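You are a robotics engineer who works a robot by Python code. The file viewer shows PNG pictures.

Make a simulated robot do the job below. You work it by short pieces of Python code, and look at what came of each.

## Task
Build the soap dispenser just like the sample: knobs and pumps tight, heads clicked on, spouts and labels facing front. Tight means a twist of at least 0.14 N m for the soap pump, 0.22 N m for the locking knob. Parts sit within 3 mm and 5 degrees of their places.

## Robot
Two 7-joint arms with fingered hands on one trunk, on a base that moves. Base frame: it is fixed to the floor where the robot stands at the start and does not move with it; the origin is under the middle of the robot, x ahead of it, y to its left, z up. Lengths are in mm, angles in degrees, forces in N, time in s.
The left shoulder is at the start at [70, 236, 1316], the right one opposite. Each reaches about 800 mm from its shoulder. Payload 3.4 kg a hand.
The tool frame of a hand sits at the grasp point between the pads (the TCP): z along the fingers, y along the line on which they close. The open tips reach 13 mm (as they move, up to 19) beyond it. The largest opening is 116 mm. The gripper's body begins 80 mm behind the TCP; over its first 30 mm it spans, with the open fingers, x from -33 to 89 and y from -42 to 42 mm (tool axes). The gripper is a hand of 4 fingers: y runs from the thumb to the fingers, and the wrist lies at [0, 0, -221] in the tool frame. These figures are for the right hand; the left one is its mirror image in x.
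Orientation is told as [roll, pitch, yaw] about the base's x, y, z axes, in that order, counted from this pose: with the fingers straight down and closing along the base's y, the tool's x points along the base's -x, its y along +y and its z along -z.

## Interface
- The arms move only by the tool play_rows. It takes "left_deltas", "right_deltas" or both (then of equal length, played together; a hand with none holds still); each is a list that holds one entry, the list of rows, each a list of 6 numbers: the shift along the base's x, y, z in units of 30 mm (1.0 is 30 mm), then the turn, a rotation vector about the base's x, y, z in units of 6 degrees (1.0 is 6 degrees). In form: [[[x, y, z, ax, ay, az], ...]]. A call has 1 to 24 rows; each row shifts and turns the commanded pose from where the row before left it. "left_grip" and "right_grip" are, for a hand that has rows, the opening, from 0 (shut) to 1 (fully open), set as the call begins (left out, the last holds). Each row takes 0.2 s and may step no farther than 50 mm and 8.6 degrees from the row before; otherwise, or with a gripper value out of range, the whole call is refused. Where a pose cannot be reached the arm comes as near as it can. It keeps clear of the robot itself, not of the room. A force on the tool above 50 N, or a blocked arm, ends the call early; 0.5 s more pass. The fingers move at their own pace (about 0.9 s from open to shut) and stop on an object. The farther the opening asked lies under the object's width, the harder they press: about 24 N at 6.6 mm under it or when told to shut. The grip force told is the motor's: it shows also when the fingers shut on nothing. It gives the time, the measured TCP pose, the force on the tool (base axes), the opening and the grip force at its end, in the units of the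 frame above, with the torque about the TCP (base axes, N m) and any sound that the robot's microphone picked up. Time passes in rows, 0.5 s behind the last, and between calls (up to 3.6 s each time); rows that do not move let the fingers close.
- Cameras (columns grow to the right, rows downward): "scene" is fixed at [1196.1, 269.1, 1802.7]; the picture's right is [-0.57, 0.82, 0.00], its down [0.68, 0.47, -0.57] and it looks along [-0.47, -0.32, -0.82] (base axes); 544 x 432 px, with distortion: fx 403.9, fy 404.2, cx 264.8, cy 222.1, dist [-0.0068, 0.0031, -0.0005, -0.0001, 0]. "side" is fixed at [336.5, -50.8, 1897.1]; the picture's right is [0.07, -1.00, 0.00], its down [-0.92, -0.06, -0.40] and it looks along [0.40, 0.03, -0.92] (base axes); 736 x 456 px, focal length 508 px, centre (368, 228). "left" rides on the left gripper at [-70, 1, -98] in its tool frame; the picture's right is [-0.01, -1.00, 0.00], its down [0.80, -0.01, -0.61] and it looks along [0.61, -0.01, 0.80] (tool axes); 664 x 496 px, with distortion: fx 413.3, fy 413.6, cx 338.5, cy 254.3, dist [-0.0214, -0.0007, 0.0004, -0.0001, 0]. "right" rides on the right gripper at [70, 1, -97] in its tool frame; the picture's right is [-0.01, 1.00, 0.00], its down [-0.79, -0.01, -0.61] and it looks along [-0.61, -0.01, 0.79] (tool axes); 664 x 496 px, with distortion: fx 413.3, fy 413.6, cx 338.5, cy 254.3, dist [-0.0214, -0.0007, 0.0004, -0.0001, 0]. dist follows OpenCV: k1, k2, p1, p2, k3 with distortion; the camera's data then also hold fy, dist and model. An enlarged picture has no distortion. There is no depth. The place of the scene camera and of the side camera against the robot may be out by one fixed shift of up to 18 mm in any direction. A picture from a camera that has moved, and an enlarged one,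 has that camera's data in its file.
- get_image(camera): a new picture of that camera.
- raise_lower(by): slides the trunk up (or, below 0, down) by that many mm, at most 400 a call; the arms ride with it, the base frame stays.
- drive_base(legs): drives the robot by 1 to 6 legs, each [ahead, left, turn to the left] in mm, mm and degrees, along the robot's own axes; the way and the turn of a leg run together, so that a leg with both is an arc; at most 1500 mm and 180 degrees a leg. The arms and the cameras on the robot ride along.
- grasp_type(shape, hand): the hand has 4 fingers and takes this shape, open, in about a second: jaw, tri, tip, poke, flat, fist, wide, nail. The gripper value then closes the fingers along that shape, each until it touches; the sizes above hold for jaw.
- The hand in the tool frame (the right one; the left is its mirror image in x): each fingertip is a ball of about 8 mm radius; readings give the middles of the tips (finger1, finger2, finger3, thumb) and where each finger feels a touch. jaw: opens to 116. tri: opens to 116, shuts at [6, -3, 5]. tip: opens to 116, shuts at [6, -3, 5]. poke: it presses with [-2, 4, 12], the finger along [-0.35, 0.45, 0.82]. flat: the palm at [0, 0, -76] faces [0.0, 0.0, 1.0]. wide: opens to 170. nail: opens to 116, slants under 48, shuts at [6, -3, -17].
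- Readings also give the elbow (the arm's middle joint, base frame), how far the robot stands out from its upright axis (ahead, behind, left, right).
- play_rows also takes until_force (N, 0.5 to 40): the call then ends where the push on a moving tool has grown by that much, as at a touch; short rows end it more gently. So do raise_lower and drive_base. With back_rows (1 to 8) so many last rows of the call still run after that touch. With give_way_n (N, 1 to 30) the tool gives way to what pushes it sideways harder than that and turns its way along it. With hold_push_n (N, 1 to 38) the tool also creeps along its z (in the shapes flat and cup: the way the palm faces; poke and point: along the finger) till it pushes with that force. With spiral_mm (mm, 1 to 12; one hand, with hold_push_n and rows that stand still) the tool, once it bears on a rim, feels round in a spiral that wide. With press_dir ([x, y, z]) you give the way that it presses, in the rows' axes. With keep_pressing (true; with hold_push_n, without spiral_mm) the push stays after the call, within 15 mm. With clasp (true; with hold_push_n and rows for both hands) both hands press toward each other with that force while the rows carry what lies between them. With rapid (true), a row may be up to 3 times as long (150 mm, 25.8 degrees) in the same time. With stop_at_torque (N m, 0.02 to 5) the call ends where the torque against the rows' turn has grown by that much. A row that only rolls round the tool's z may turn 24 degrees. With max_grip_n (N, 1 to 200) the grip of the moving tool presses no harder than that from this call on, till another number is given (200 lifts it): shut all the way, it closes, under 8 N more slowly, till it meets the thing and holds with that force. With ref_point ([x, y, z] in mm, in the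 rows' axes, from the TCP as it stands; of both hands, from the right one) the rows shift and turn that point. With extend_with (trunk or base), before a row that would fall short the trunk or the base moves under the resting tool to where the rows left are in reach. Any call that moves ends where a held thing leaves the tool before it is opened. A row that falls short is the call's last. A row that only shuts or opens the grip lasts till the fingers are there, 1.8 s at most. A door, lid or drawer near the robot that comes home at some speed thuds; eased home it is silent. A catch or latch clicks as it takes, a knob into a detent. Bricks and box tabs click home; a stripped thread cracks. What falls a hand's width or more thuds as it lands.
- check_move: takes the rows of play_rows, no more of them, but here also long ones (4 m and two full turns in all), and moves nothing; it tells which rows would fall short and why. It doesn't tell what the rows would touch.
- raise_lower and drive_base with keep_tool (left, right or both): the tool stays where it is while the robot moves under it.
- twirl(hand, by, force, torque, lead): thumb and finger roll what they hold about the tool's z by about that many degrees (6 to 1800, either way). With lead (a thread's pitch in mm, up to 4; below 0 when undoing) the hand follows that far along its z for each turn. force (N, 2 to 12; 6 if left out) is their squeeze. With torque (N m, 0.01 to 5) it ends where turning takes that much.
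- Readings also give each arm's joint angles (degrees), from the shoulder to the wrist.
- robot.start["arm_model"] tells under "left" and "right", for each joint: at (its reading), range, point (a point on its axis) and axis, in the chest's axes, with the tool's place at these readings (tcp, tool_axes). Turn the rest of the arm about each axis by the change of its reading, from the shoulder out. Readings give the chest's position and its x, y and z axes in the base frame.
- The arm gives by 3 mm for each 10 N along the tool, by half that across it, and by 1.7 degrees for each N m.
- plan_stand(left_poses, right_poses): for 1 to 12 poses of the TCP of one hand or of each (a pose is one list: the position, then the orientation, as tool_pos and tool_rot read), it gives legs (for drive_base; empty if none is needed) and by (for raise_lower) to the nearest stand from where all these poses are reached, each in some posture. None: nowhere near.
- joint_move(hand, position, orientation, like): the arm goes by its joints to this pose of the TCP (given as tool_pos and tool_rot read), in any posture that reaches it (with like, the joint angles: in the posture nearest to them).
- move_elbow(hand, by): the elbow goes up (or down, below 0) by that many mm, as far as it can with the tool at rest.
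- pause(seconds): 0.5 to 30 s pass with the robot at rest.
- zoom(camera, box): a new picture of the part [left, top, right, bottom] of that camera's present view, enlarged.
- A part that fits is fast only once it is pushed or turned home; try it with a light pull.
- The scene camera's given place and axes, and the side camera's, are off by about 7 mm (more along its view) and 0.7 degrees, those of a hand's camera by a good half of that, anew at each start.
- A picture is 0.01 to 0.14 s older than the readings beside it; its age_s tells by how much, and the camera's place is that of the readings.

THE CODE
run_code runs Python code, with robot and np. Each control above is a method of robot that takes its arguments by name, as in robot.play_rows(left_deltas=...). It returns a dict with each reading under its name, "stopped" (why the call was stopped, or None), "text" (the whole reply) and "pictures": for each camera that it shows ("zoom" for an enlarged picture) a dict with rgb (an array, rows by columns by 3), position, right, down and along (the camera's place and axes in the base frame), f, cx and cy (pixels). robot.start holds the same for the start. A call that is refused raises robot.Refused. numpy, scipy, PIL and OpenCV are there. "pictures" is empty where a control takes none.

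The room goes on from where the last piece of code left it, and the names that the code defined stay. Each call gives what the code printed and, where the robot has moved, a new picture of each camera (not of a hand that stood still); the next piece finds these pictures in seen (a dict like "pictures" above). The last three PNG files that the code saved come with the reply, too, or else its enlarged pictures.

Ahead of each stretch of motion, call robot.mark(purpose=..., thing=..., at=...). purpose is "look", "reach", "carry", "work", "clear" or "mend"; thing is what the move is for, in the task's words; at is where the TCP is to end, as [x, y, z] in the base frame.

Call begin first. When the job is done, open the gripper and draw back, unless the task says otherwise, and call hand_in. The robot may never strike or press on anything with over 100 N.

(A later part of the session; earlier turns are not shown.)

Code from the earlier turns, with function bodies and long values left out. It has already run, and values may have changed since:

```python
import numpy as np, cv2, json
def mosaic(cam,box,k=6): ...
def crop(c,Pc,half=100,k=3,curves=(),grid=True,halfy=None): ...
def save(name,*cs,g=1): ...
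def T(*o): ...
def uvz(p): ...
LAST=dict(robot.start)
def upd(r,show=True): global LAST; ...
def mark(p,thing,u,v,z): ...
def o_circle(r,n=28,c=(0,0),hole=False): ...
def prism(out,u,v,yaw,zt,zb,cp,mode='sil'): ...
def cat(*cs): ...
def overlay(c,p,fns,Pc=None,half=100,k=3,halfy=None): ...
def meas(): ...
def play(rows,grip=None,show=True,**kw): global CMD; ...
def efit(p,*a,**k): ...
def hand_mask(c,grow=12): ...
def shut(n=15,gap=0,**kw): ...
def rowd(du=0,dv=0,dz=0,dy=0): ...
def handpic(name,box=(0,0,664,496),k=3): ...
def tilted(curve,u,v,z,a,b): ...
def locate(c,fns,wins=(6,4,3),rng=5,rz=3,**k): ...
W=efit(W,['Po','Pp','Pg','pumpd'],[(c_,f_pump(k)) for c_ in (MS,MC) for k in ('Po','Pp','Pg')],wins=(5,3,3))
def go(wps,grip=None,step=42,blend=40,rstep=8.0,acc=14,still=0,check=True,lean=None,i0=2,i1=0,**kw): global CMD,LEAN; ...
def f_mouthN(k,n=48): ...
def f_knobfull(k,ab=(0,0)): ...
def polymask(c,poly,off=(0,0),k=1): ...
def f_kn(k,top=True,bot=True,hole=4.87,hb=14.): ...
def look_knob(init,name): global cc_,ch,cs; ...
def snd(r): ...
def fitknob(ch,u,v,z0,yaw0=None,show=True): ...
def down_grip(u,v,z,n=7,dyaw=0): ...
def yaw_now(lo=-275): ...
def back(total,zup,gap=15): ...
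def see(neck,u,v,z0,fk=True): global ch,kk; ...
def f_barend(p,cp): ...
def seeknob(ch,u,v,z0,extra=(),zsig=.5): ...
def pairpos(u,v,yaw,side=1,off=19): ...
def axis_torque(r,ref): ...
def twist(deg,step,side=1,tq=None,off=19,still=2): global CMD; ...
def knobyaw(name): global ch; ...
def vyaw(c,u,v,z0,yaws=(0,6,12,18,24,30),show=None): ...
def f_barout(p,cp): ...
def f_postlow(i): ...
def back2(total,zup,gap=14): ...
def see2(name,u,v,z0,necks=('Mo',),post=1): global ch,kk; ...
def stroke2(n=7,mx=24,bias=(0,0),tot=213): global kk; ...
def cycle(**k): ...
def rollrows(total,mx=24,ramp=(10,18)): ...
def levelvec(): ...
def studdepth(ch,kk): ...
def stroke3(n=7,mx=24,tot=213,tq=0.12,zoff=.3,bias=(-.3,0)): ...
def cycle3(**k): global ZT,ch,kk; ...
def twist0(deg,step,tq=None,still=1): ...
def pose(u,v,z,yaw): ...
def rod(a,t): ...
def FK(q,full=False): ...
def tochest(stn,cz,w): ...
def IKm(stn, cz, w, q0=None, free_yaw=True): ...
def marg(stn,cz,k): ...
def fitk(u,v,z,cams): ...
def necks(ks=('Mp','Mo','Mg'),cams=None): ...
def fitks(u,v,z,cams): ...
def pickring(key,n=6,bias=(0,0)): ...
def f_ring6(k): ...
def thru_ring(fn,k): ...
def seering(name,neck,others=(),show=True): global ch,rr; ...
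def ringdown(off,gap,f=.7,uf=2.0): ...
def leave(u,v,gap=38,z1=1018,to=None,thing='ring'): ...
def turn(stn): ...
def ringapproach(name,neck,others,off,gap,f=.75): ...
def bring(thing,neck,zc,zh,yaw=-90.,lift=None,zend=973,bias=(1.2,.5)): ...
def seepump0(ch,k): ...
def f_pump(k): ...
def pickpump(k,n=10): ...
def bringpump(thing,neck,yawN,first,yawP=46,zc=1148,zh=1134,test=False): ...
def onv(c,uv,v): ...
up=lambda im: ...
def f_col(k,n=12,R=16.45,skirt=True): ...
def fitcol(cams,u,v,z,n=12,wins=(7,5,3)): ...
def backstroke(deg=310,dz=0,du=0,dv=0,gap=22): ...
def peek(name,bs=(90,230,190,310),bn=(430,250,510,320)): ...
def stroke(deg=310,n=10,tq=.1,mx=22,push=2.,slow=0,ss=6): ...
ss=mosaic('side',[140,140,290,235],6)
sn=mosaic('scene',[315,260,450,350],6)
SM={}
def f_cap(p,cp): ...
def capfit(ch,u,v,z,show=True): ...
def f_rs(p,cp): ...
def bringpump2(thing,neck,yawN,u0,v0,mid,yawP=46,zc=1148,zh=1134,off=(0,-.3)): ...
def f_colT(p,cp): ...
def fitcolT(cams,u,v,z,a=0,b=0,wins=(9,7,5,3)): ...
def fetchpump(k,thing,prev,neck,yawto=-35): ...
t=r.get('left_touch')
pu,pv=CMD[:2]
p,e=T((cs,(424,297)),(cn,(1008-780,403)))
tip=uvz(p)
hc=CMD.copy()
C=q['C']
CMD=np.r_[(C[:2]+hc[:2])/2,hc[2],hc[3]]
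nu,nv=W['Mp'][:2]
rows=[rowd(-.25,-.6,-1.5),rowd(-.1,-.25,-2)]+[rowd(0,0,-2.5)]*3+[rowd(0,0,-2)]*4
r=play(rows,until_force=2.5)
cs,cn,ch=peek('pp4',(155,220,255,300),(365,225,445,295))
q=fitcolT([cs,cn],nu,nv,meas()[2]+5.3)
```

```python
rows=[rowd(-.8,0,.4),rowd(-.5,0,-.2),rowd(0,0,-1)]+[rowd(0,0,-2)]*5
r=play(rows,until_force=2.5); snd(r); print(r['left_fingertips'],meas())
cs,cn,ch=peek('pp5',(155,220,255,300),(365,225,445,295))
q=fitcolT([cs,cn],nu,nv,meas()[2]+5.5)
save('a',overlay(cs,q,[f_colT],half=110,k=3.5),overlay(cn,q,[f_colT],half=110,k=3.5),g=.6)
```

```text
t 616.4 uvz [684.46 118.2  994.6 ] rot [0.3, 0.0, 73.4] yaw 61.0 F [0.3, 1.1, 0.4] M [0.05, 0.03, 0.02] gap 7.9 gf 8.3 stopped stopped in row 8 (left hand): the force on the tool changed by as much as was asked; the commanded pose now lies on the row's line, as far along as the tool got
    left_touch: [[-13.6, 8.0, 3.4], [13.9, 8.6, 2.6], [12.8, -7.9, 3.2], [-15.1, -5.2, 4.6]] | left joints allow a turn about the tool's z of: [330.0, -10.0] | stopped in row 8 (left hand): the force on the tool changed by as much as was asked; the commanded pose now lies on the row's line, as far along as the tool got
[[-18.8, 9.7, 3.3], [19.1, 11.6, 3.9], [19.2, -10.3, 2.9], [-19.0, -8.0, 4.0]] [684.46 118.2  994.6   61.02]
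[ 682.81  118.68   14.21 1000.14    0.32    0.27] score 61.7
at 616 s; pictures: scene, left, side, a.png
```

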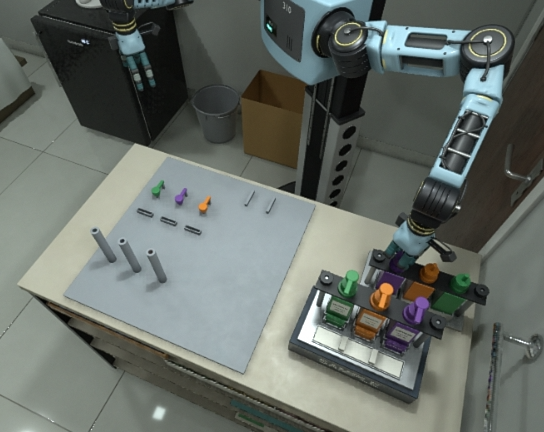

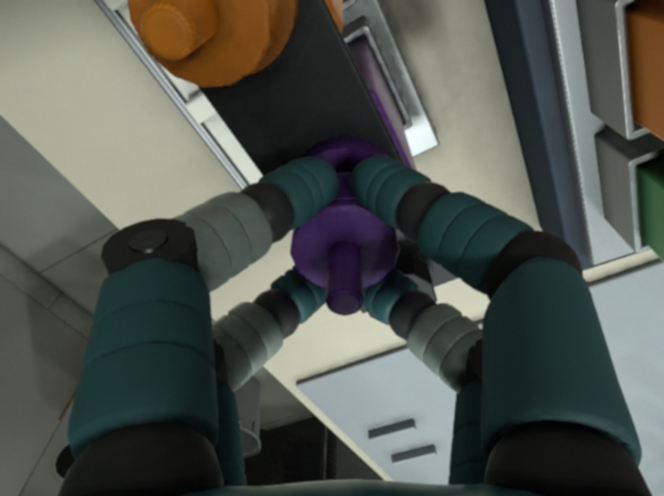

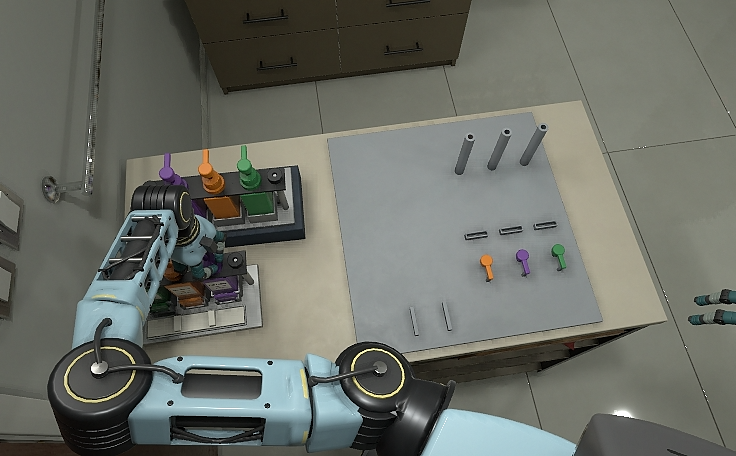

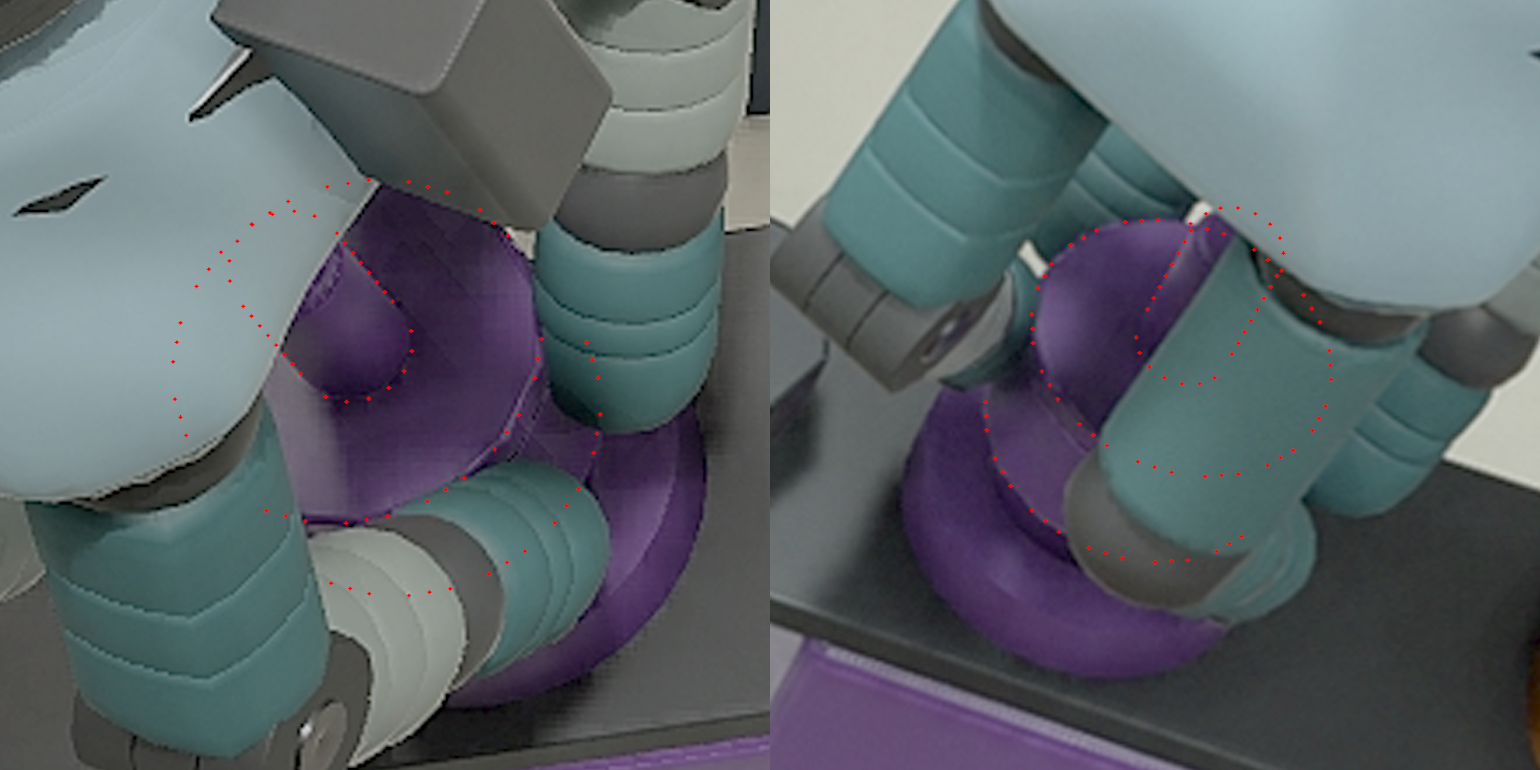

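```python
mark('work','purple soap pump',*W['Mp'][:2],988)
r=stroke(316,n=0,push=2.2); assert not r['stopped']
r=backstroke(316,dz=float(np.clip(995-meas()[2],0,5)),dv=.3); assert not r['stopped']
r=stroke(316); assert not r['stopped']
r=backstroke(316,dz=float(np.clip(993-meas()[2],0,5))); assert not r['stopped']
r=stroke(316)
cs,cn,ch=peek('pp6',(155,220,255,300),(365,225,445,295))
q=fitcolT([cs,cn],nu,nv,992.4)
save('a',overlay(cs,q,[f_colT],half=110,k=3.5),overlay(cn,q,[f_colT],half=110,k=3.5),g=.6)
```

```text
t 620.2 uvz [682.82 117.74 992.2 ] rot [0.2, 0.1, 117.5] yaw -254.9 F [1.2, 0.9, -0.2] M [0.04, -0.02, 0.06] gap 8.0 gf 5.9 stopped None
    left_touch: [[-14.1, 7.8, 3.7], [14.8, 7.5, 2.7], [14.1, -8.4, 2.4], [-14.2, -6.9, 3.9]] | left joints allow a turn about the tool's z of: [10.0, -360.0]
    [[-18.8, 9.7, 3.3], [18.3, 9.8, 3.0], [19.2, -10.3, 2.9], [-19.0, -8.0, 4.0]] dz -2.4 dj7 -314.8 j7 -156.2 torque 0.060
t 624.6 uvz [682.22 119.21 994.6 ] rot [0.0, 0.3, 73.6] yaw 61.2 F [-0.3, -0.7, -0.4] M [0.01, -0.01, 0.02] gap 22.3 gf 0.0 stopped None
    left joints allow a turn about the tool's z of: [330.0, -40.0]
   j7 154.8 None
t 626.0 uvz [684.15 118.68 994.6 ] rot [0.2, 0.3, 73.7] yaw 61.3 F [-0.9, 0.3, -0.5] M [-0.03, 0.02, 0.02] gap 10.3 gf 8.3 stopped None
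    left_mean force: [0.05, 0.05, 0.26] | left_touch: [[-14.7, 8.4, 4.0], [13.6, 8.7, 4.3], [13.6, -8.0, 4.4], [-13.8, -8.9, 3.9]] | left joints allow a turn about the tool's z of: [330.0, -40.0]
    tips [[-19.6, 12.5, 5.0], [19.5, 12.5, 3.8], [18.4, -11.3, 4.2], [-19.4, -11.1, 4.9]]
t 629.8 uvz [682.56 118.42 990.8 ] rot [0.3, -0.1, 117.3] yaw -255.1 F [-0.6, -1.5, 0.3] M [-0.06, -0.01, 0.04] gap 10.5 gf 9.6 stopped None
    left_touch: [[-14.3, 6.7, 2.7], [13.5, 9.8, 4.2], [14.3, -7.6, 4.0], [-14.1, -7.5, 1.5]] | left joints allow a turn about the tool's z of: [10.0, -360.0]
    [[-19.8, 11.2, 4.1], [19.5, 12.5, 3.8], [18.4, -11.3, 4.2], [-18.4, -10.2, 3.1]] dz -3.8 dj7 -311.6 j7 -156.8 torque 0.040
t 634.2 uvz [683.6 118.5 991.5] rot [0.1, 0.2, 73.8] yaw 61.4 F [0.9, -0.1, 0.3] M [-0.01, 0.03, 0.01] gap 21.5 gf 0.1 stopped None
    left joints allow a turn about the tool's z of: [330.0, -40.0]
   j7 150.5 None
t 636.1 uvz [683.35 118.75 991.4 ] rot [0.2, 0.2, 73.6] yaw 61.2 F [-1.1, -0.8, 0.8] M [-0.03, 0.02, 0.0] gap 8.7 gf 6.6 stopped None
    left_mean force: [0.26, -0.25, 0.17] | left_touch: [[-13.1, 8.9, 4.0], [14.7, 9.7, 3.8], [13.0, -8.9, 3.7], [-13.8, -6.1, 2.6]] | left joints allow a turn about the tool's z of: [330.0, -40.0]
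    tips [[-18.5, 11.7, 4.0], [19.0, 11.2, 3.9], [19.1, -11.7, 4.1], [-19.0, -8.7, 3.9]]
t 640.0 uvz [683.9  118.94 987.2 ] rot [0.3, 0.2, 117.6] yaw -254.8 F [-0.3, 0.0, 0.4] M [-0.03, 0.0, 0.0] gap 6.3 gf 10.2 stopped None
    left_touch: [[-13.9, 7.7, 3.5], [13.2, 7.9, 2.8], [14.5, -7.7, 4.6], [-15.2, -5.6, 3.6]] | left joints allow a turn about the tool's z of: [10.0, -360.0]
    [[-19.6, 10.1, 3.1], [19.4, 10.5, 4.3], [18.8, -11.1, 3.1], [-18.7, -8.0, 4.3]] dz -4.3 dj7 -307.5 j7 -157.0 torque 0.000
[682.52 119.24   9.83 991.68  -0.16  -0.14] score 56.9
at 640 s; pictures: scene, left, side, a.png
```

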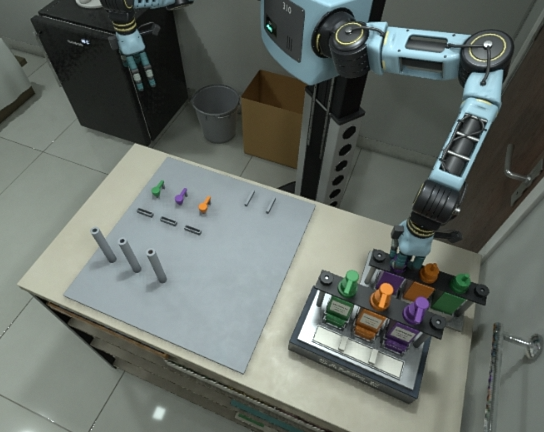

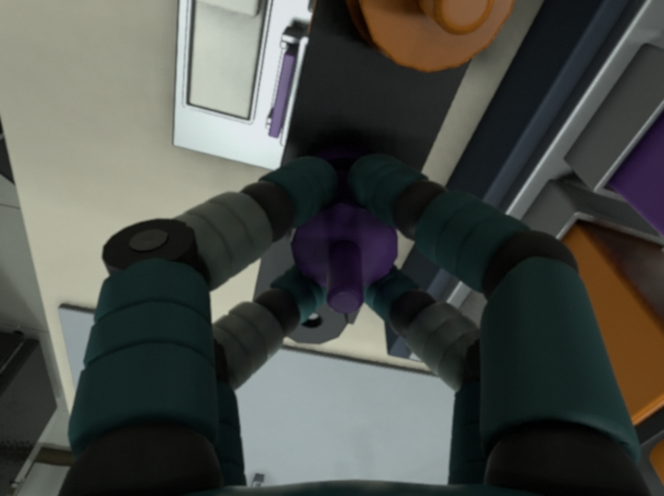

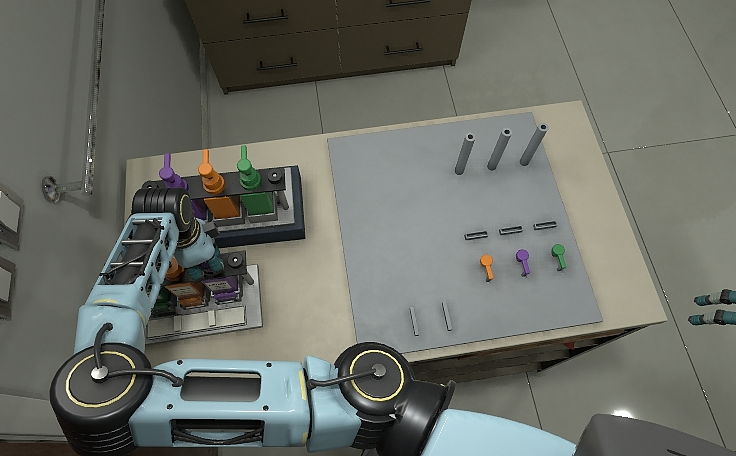

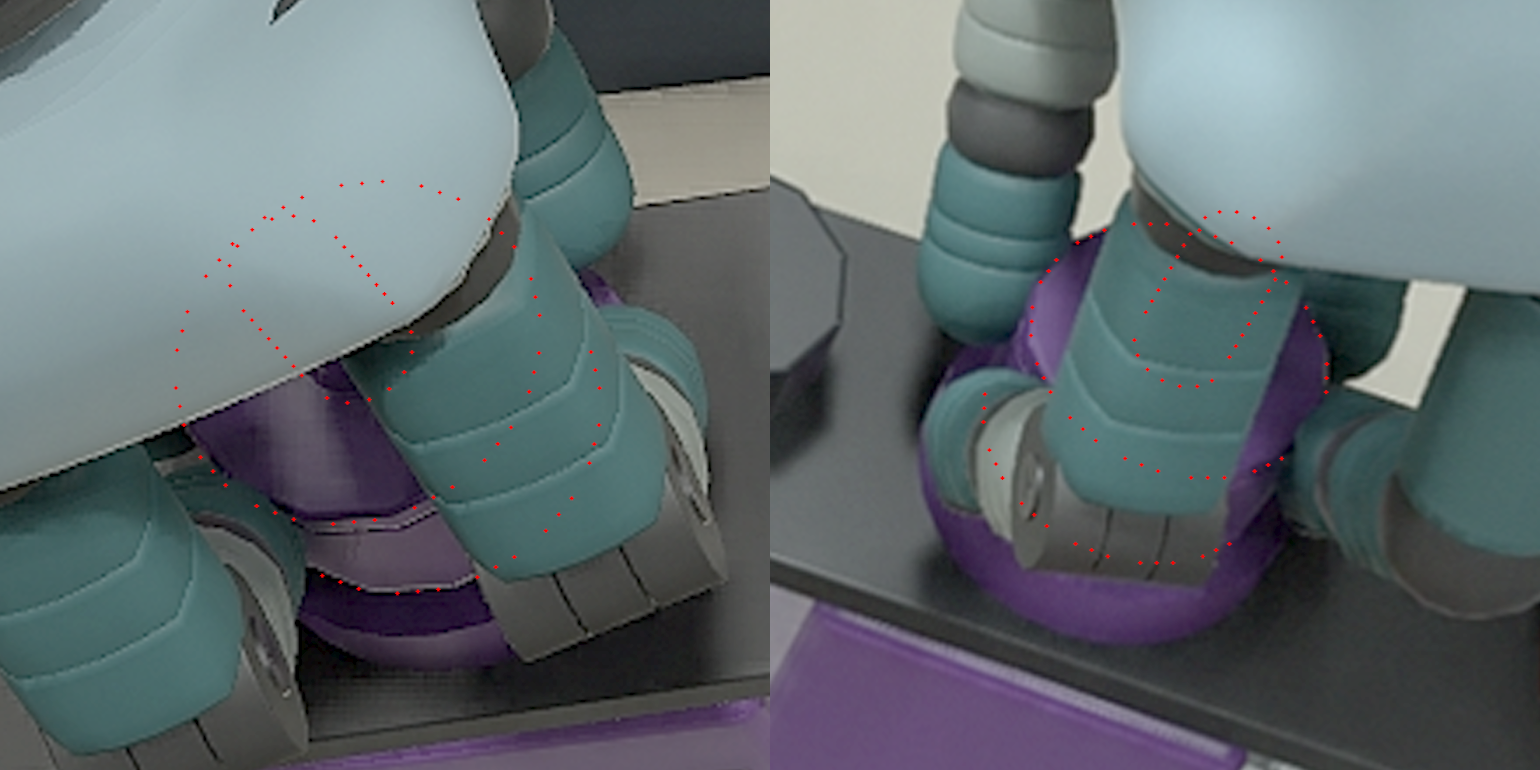

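```python
r=backstroke(300,dz=float(np.clip(990.5-meas()[2],0,5))); assert not r['stopped']
r=shut(14)
j0=LAST['left_joint angles'][6]
rows=[[0,0,0,0,0,-a/6] for a in (10,17,21,21,17,12,8)]+[[0,0,0,0,0,-4/6]]*17
r=play(rows,hold_push_n=2,stop_at_torque=.15); snd(r); print(r['left_fingertips'],r['left_joint angles'][6]-j0)
```

```text
t 645.2 uvz [685.48 119.11 989.4 ] rot [0.2, 0.3, 57.4] yaw 45.0 F [-0.5, 0.6, 0.0] M [0.0, -0.01, -0.01] gap 24.7 gf 0.1 stopped None
    left joints allow a turn about the tool's z of: [310.0, -60.0]
   j7 132.5 None
t 646.9 uvz [683.94 120.06 989.2 ] rot [0.2, 0.3, 57.4] yaw 45.0 F [-0.3, 0.3, 0.3] M [0.01, 0.03, 0.0] gap 5.6 gf 11.1 stopped None
    left_mean force: [-0.41, -0.03, 0.06] | left_touch: [[-14.5, 5.6, 4.0], [14.6, 8.9, 3.7], [13.4, -10.7, 4.2], [-15.3, -4.8, 3.7]] | left joints allow a turn about the tool's z of: [310.0, -60.0]
    tips [[-19.1, 8.0, 4.4], [19.3, 11.5, 4.7], [19.2, -13.4, 5.2], [-20.2, -7.6, 2.3]]
t 650.2 uvz [685.37 119.54 988.3 ] rot [-0.2, 0.4, -68.8] yaw -81.2 F [2.2, -1.7, 0.2] M [-0.02, 0.02, 0.09] gap 4.7 gf 13.1 stopped stopped in row 13 (left hand): the torque grew by the amount asked; the commanded pose is now the measured one
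    left_touch: [[-15.1, 4.0, 4.2], [13.2, 6.8, 2.5], [14.4, -9.7, 3.9], -] | left joints allow a turn about the tool's z of: [190.0, -190.0] | stopped in row 13 (left hand): the torque grew by the amount asked; the commanded pose is now the measured one
[[-19.0, 6.6, 3.4], [19.4, 9.4, 4.1], [19.2, -13.4, 5.2], [-19.5, -5.7, 1.6]] -118.3
at 650 s; pictures: scene, left, side
```

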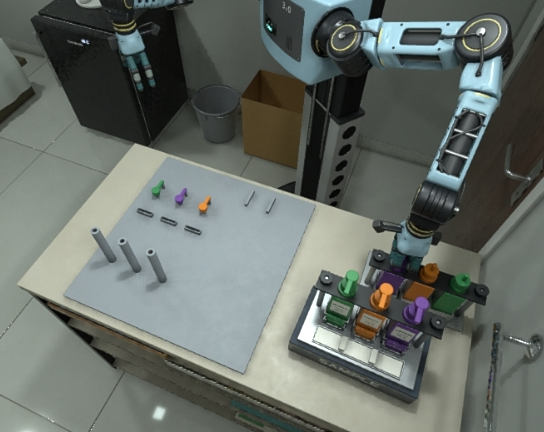

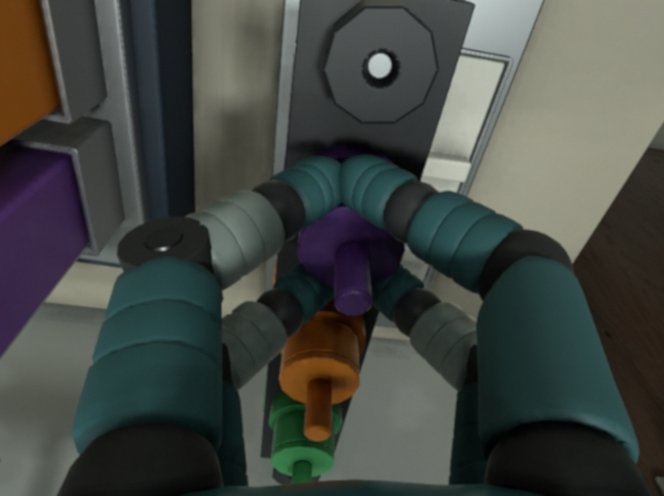

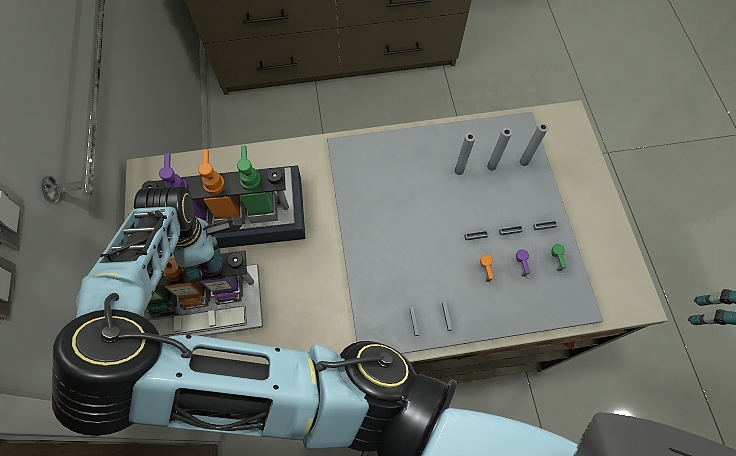

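```python
ch1=handpic('hpp7',(200,100,480,380),4)
r=twist0(-6,1.5,still=2)
ch2=handpic('hpp8',(200,100,480,380),4)
save('a',crop(ch1,(580,580),330,1.2),crop(ch2,(580,580),330,1.2),g=.6)
```

```text
t 651.5 uvz [685.46 119.52 988.1 ] rot [-0.2, 0.1, -74.5] yaw -86.9 F [2.0, -1.0, 1.9] M [0.0, 0.03, 0.19] gap 4.7 gf 14.4 stopped None
    left_mean force: [2.21, -0.91, 2.04] | left_touch: [[-15.8, 3.7, 4.4], [14.7, 7.2, 2.7], [14.4, -10.2, 3.8], [-15.7, -3.1, 1.9]] | left joints allow a turn about the tool's z of: [180.0, -190.0]
    turned -5.7  torque 0.190 [[-19.0, 6.6, 3.4], [18.7, 8.5, 3.6], [19.2, -13.4, 5.2], [-20.0, -4.4, 1.8]] [[-15.8, 3.7, 4.4], [14.7, 7.2, 2.7], [14.4, -10.2, 3.8], [-15.7, -3.1, 1.9]]
at 652 s; pictures: scene, left, side, a.png
```

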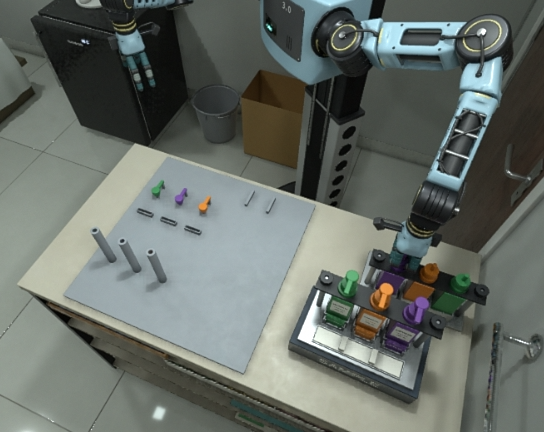

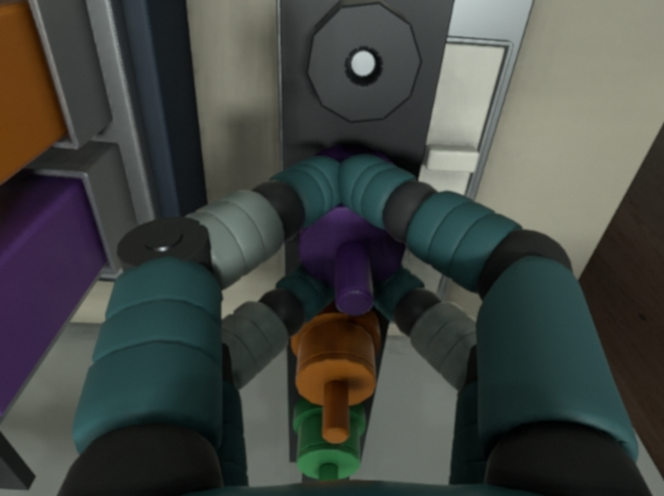

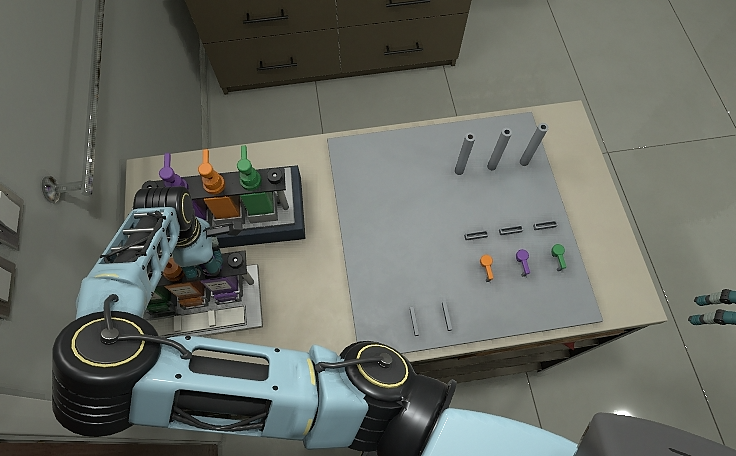

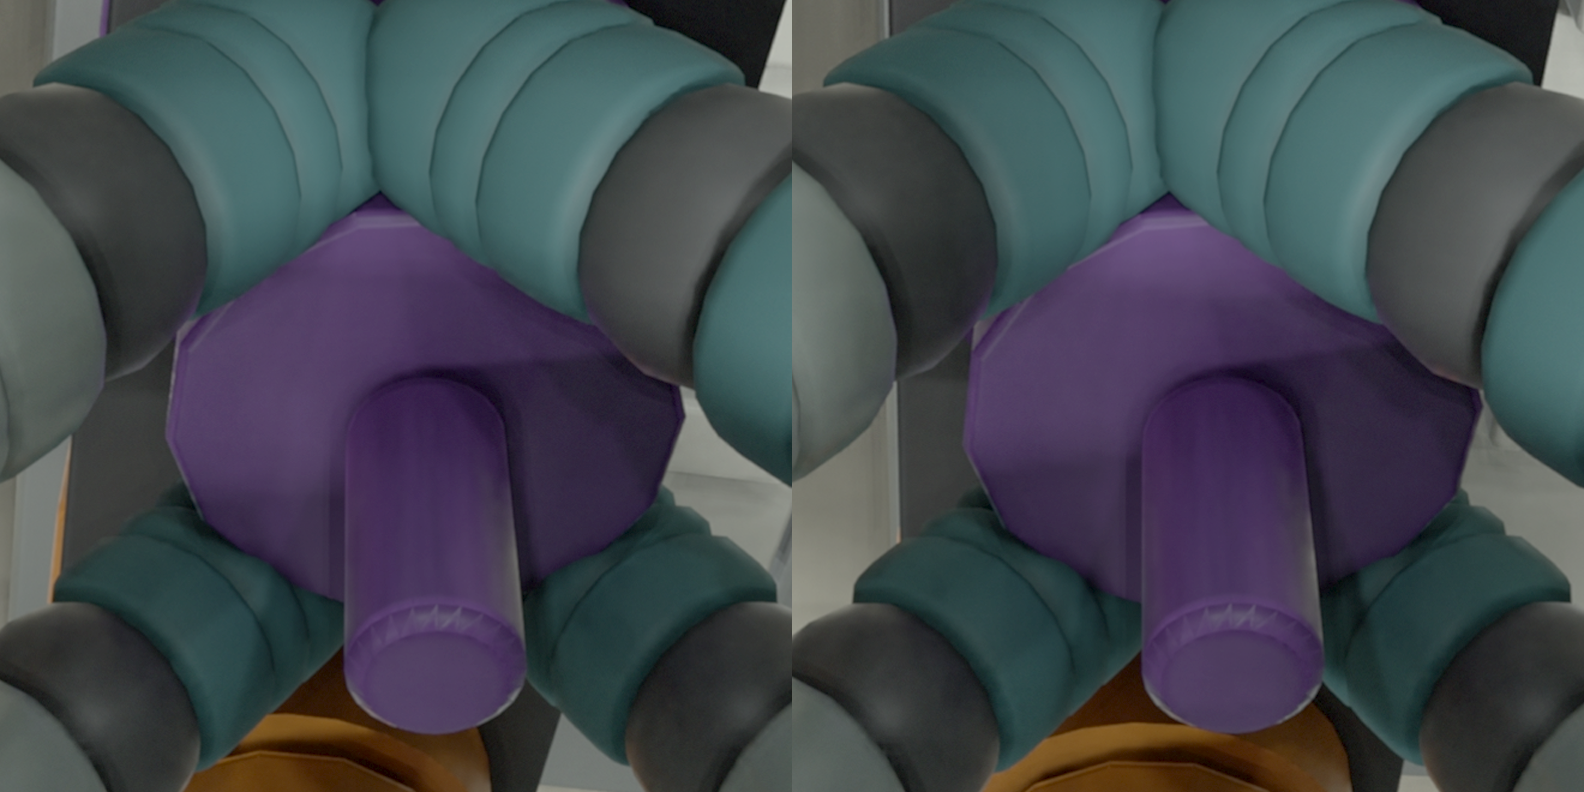

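```python
r=upd(robot.pause(seconds=.5))
hs=mosaic('side',[465,225,588,301],6); hn=mosaic('scene',[135,160,226,232],6); hs['id']='hs'; hn['id']='hn'
save('a',hs,hn,g=.9)
```

```text
t 652.0 uvz [685.34 119.44 988.1 ] rot [-0.2, 0.1, -74.5] yaw -86.9 F [1.9, -1.4, 0.9] M [0.02, 0.01, 0.23] gap 4.7 gf 14.1 stopped None
    left_mean force: [2.4, -1.2, 1.72] | left_touch: [[-16.0, 3.0, 3.6], [14.5, 7.2, 3.0], [14.2, -10.4, 3.9], [-16.3, -2.8, 2.2]]
at 652 s; pictures: scene, side, a.png
```

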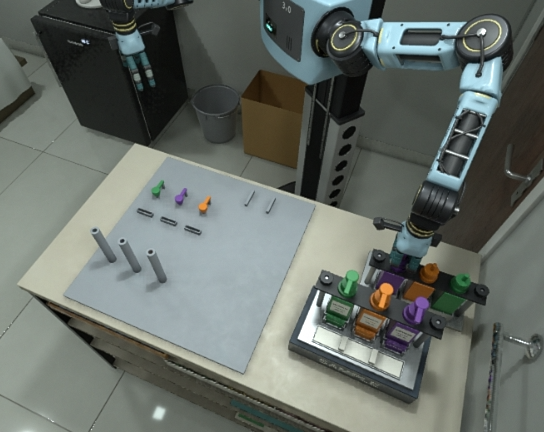

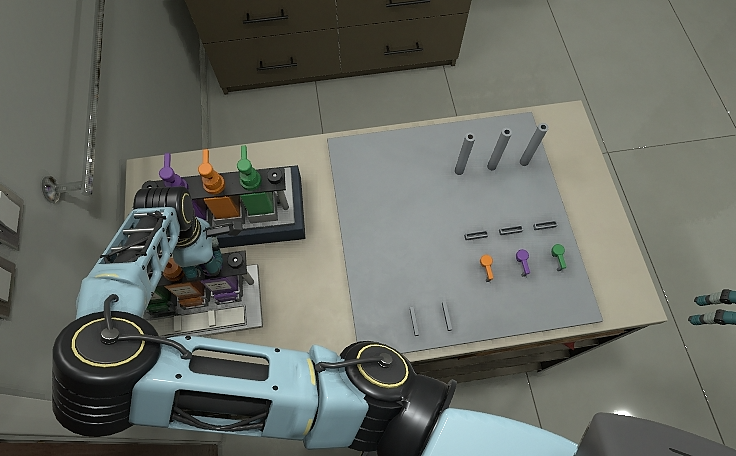

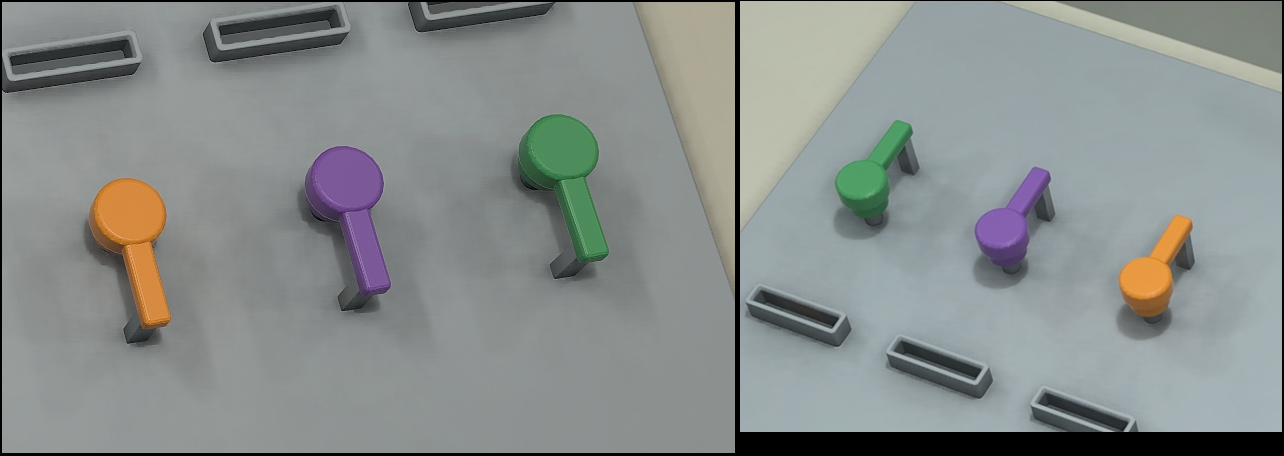

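```python
W['headd']=np.array([12.9,11.5,48.,4.8,1.0,7.])   # R, cap height, spout length, half width, spout top under cap top, spout height
def f_head(k):
    def f(p,cp):
        R,h,L,w,d,sh=p['headd']; u,v,yaw,z=p[k][:4]; a,b=(p[k][4:6] if len(p[k])>4 else (0,0))
        P2,N2=o_circle(R,40); m=~((P2[:,0]<0)&(np.abs(P2[:,1])<w+3.5)); 
        xs=np.linspace(-R-4,-L+2,9); ys=np.linspace(-w+1.5,w-1.5,3)
        S=np.vstack([np.c_[xs,xs*0+w],np.c_[xs,xs*0-w],np.c_[ys*0-L,ys]]); N=np.vstack([np.tile([0,1.],(9,1)),np.tile([0,-1.],(9,1)),np.tile([-1.,0],(3,1))])
        return tilted(cat(prism((P2[m],N2[m]),u,v,yaw,z,z-h,cp,'sil'),prism((S,N),u,v,yaw,z-d,z-d-sh,cp,'sil')),u,v,z,a,b)
    return f
p=dict(W); obs=[]
for k,(a,b) in {'Ho':((128,212),(1146-738,277)),'Hp':((345,180),(1002-738,228)),'Hg':((562,148),(862-738,180))}.items():
    P,e=T((hs,a),(hn,b)); h=uvz(P); print(k,h,e); p[k]=np.array([h[0],h[1],0,h[2]]); obs+=[(c,f_head(k)) for c in (hs,hn)]
for k,(a,b) in {'tip':((154,322),(1182-738,219)),'tipg':((595,255),(903-738,125))}.items(): print(k,uvz(T((hs,a),(hn,b))[0]))
for k in 'gop':
    R_=SM[k]['R']; p['S'+k]=np.array([R_[0],R_[1],182.2,1083.8])
save('a',*[overlay(c,p,[f_head('Hp')],half=80,halfy=100,k=4.5) for c in (hs,hn)]); save('b',*[overlay(c,p,[f_head('So')],half=90,halfy=130,k=4) for c in (ss,sn)])
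```

```text
Ho [ 643.35 -435.83  862.31] [0.0, 0.0]
Hp [ 643.41 -515.87  861.7 ] [0.0, 0.0]
Hg [ 643.34 -596.36  861.24] [0.3, 0.3]
tip [ 602.88 -436.27  859.99]
tipg [ 602.88 -596.77  859.56]
at 652 s; pictures: a.png, b.png
```

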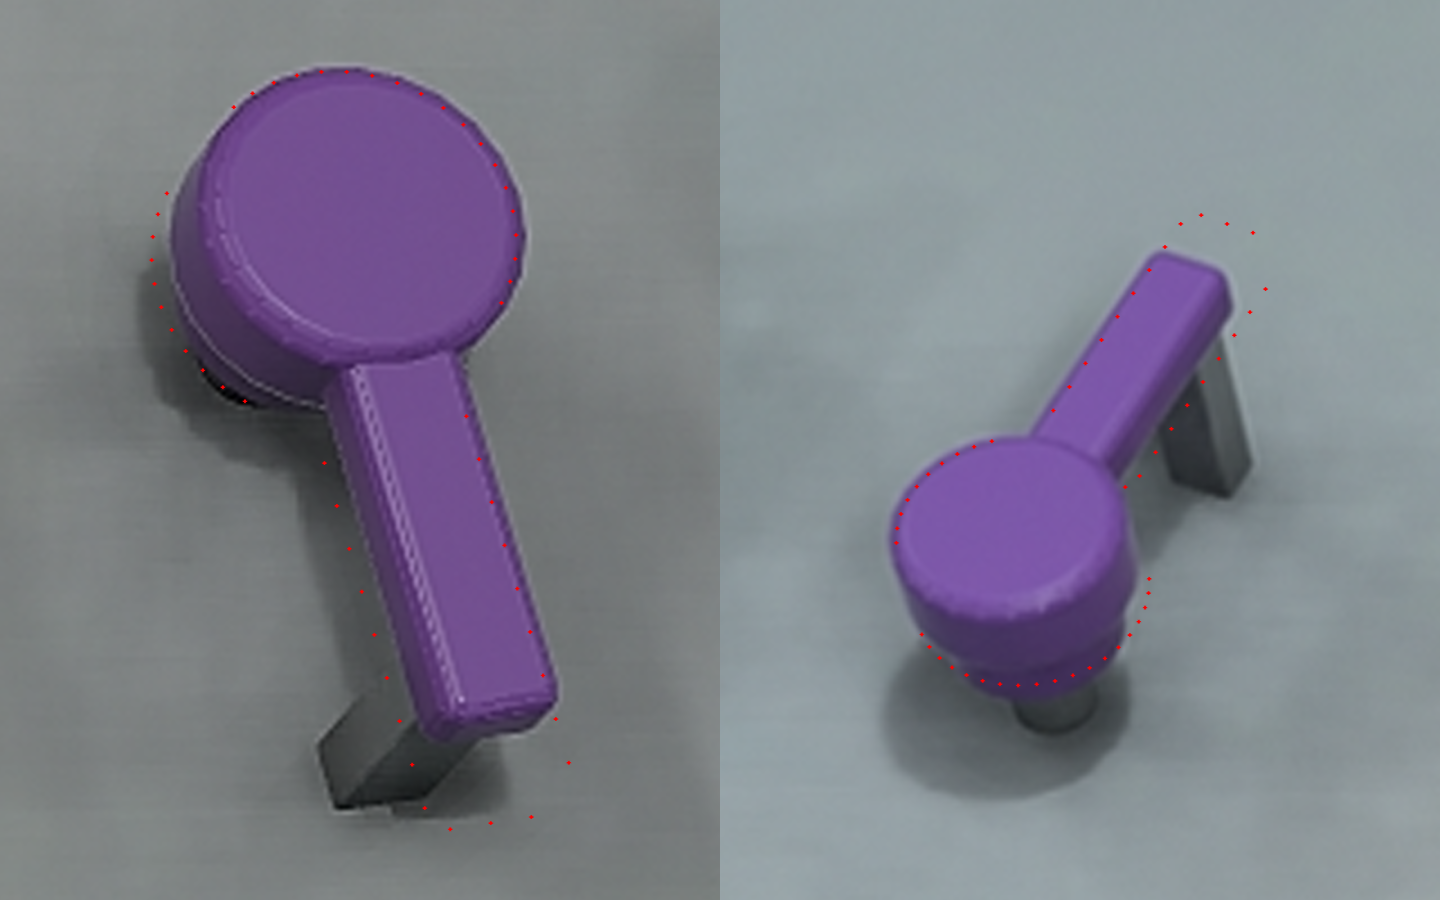

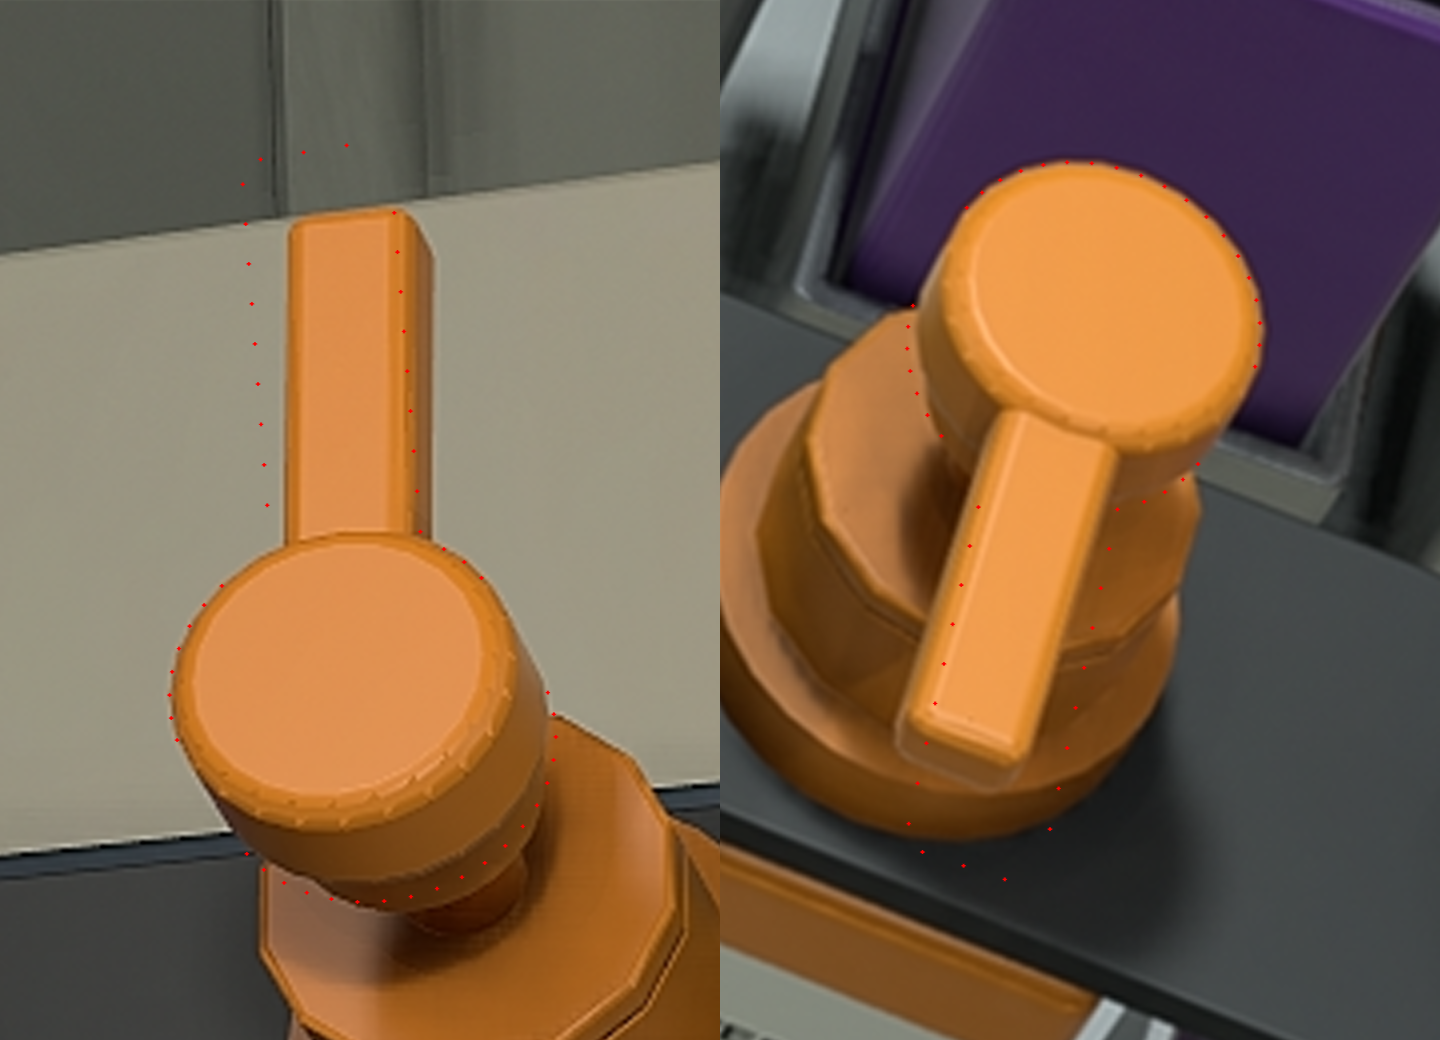

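```python
p['headd']=np.array([12.9,9,42,4.8,1.0,5.])
for k in ('Ho','Hp','Hg'): p[k][3]=863
for k in 'gop': p['S'+k][2]=177.8
obs2=obs+[(c,f_head('S'+k)) for k in 'gop' for c in (ss,sn)]
q=efit(p,['headd','Ho','Hp','Hg','Sg','So','Sp'],obs2,wins=(7,5,3,2),thr=1,verbose=True)
for k in ['headd','Ho','Hp','Hg','Sg','So','Sp']: W[k]=q[k].copy(); print(k,q[k])
save('a',*[overlay(c,q,[f_head('Hp')],half=80,halfy=100,k=4.5) for c in (hs,hn)]); save('b',*[overlay(c,q,[f_head('So')],half=90,halfy=130,k=4) for c in (ss,sn)])
print(W['zm'])
```

```text
fit [(50, 0.15), (50, 0.21), (51, 0.12), (51, 0.21), (52, 0.19), (52, 0.21), (51, 0.23), (32, 0.38), (52, 0.27), (49, 0.32), (50, 0.41), (51, 0.46)]
headd [12.89  8.97 41.73  4.75  0.85  5.88]
Ho [ 643.52 -436.5     0.17  861.96]
Hp [ 643.54 -516.59    0.26  861.9 ]
Hg [ 643.49 -596.56    0.35  862.01]
Sg [ 821.3    21.94  177.75 1083.82]
So [ 824.     91.87  177.93 1083.92]
Sp [ 826.55  161.86  178.04 1083.82]
829.378550796025
at 652 s; pictures: a.png, b.png
```

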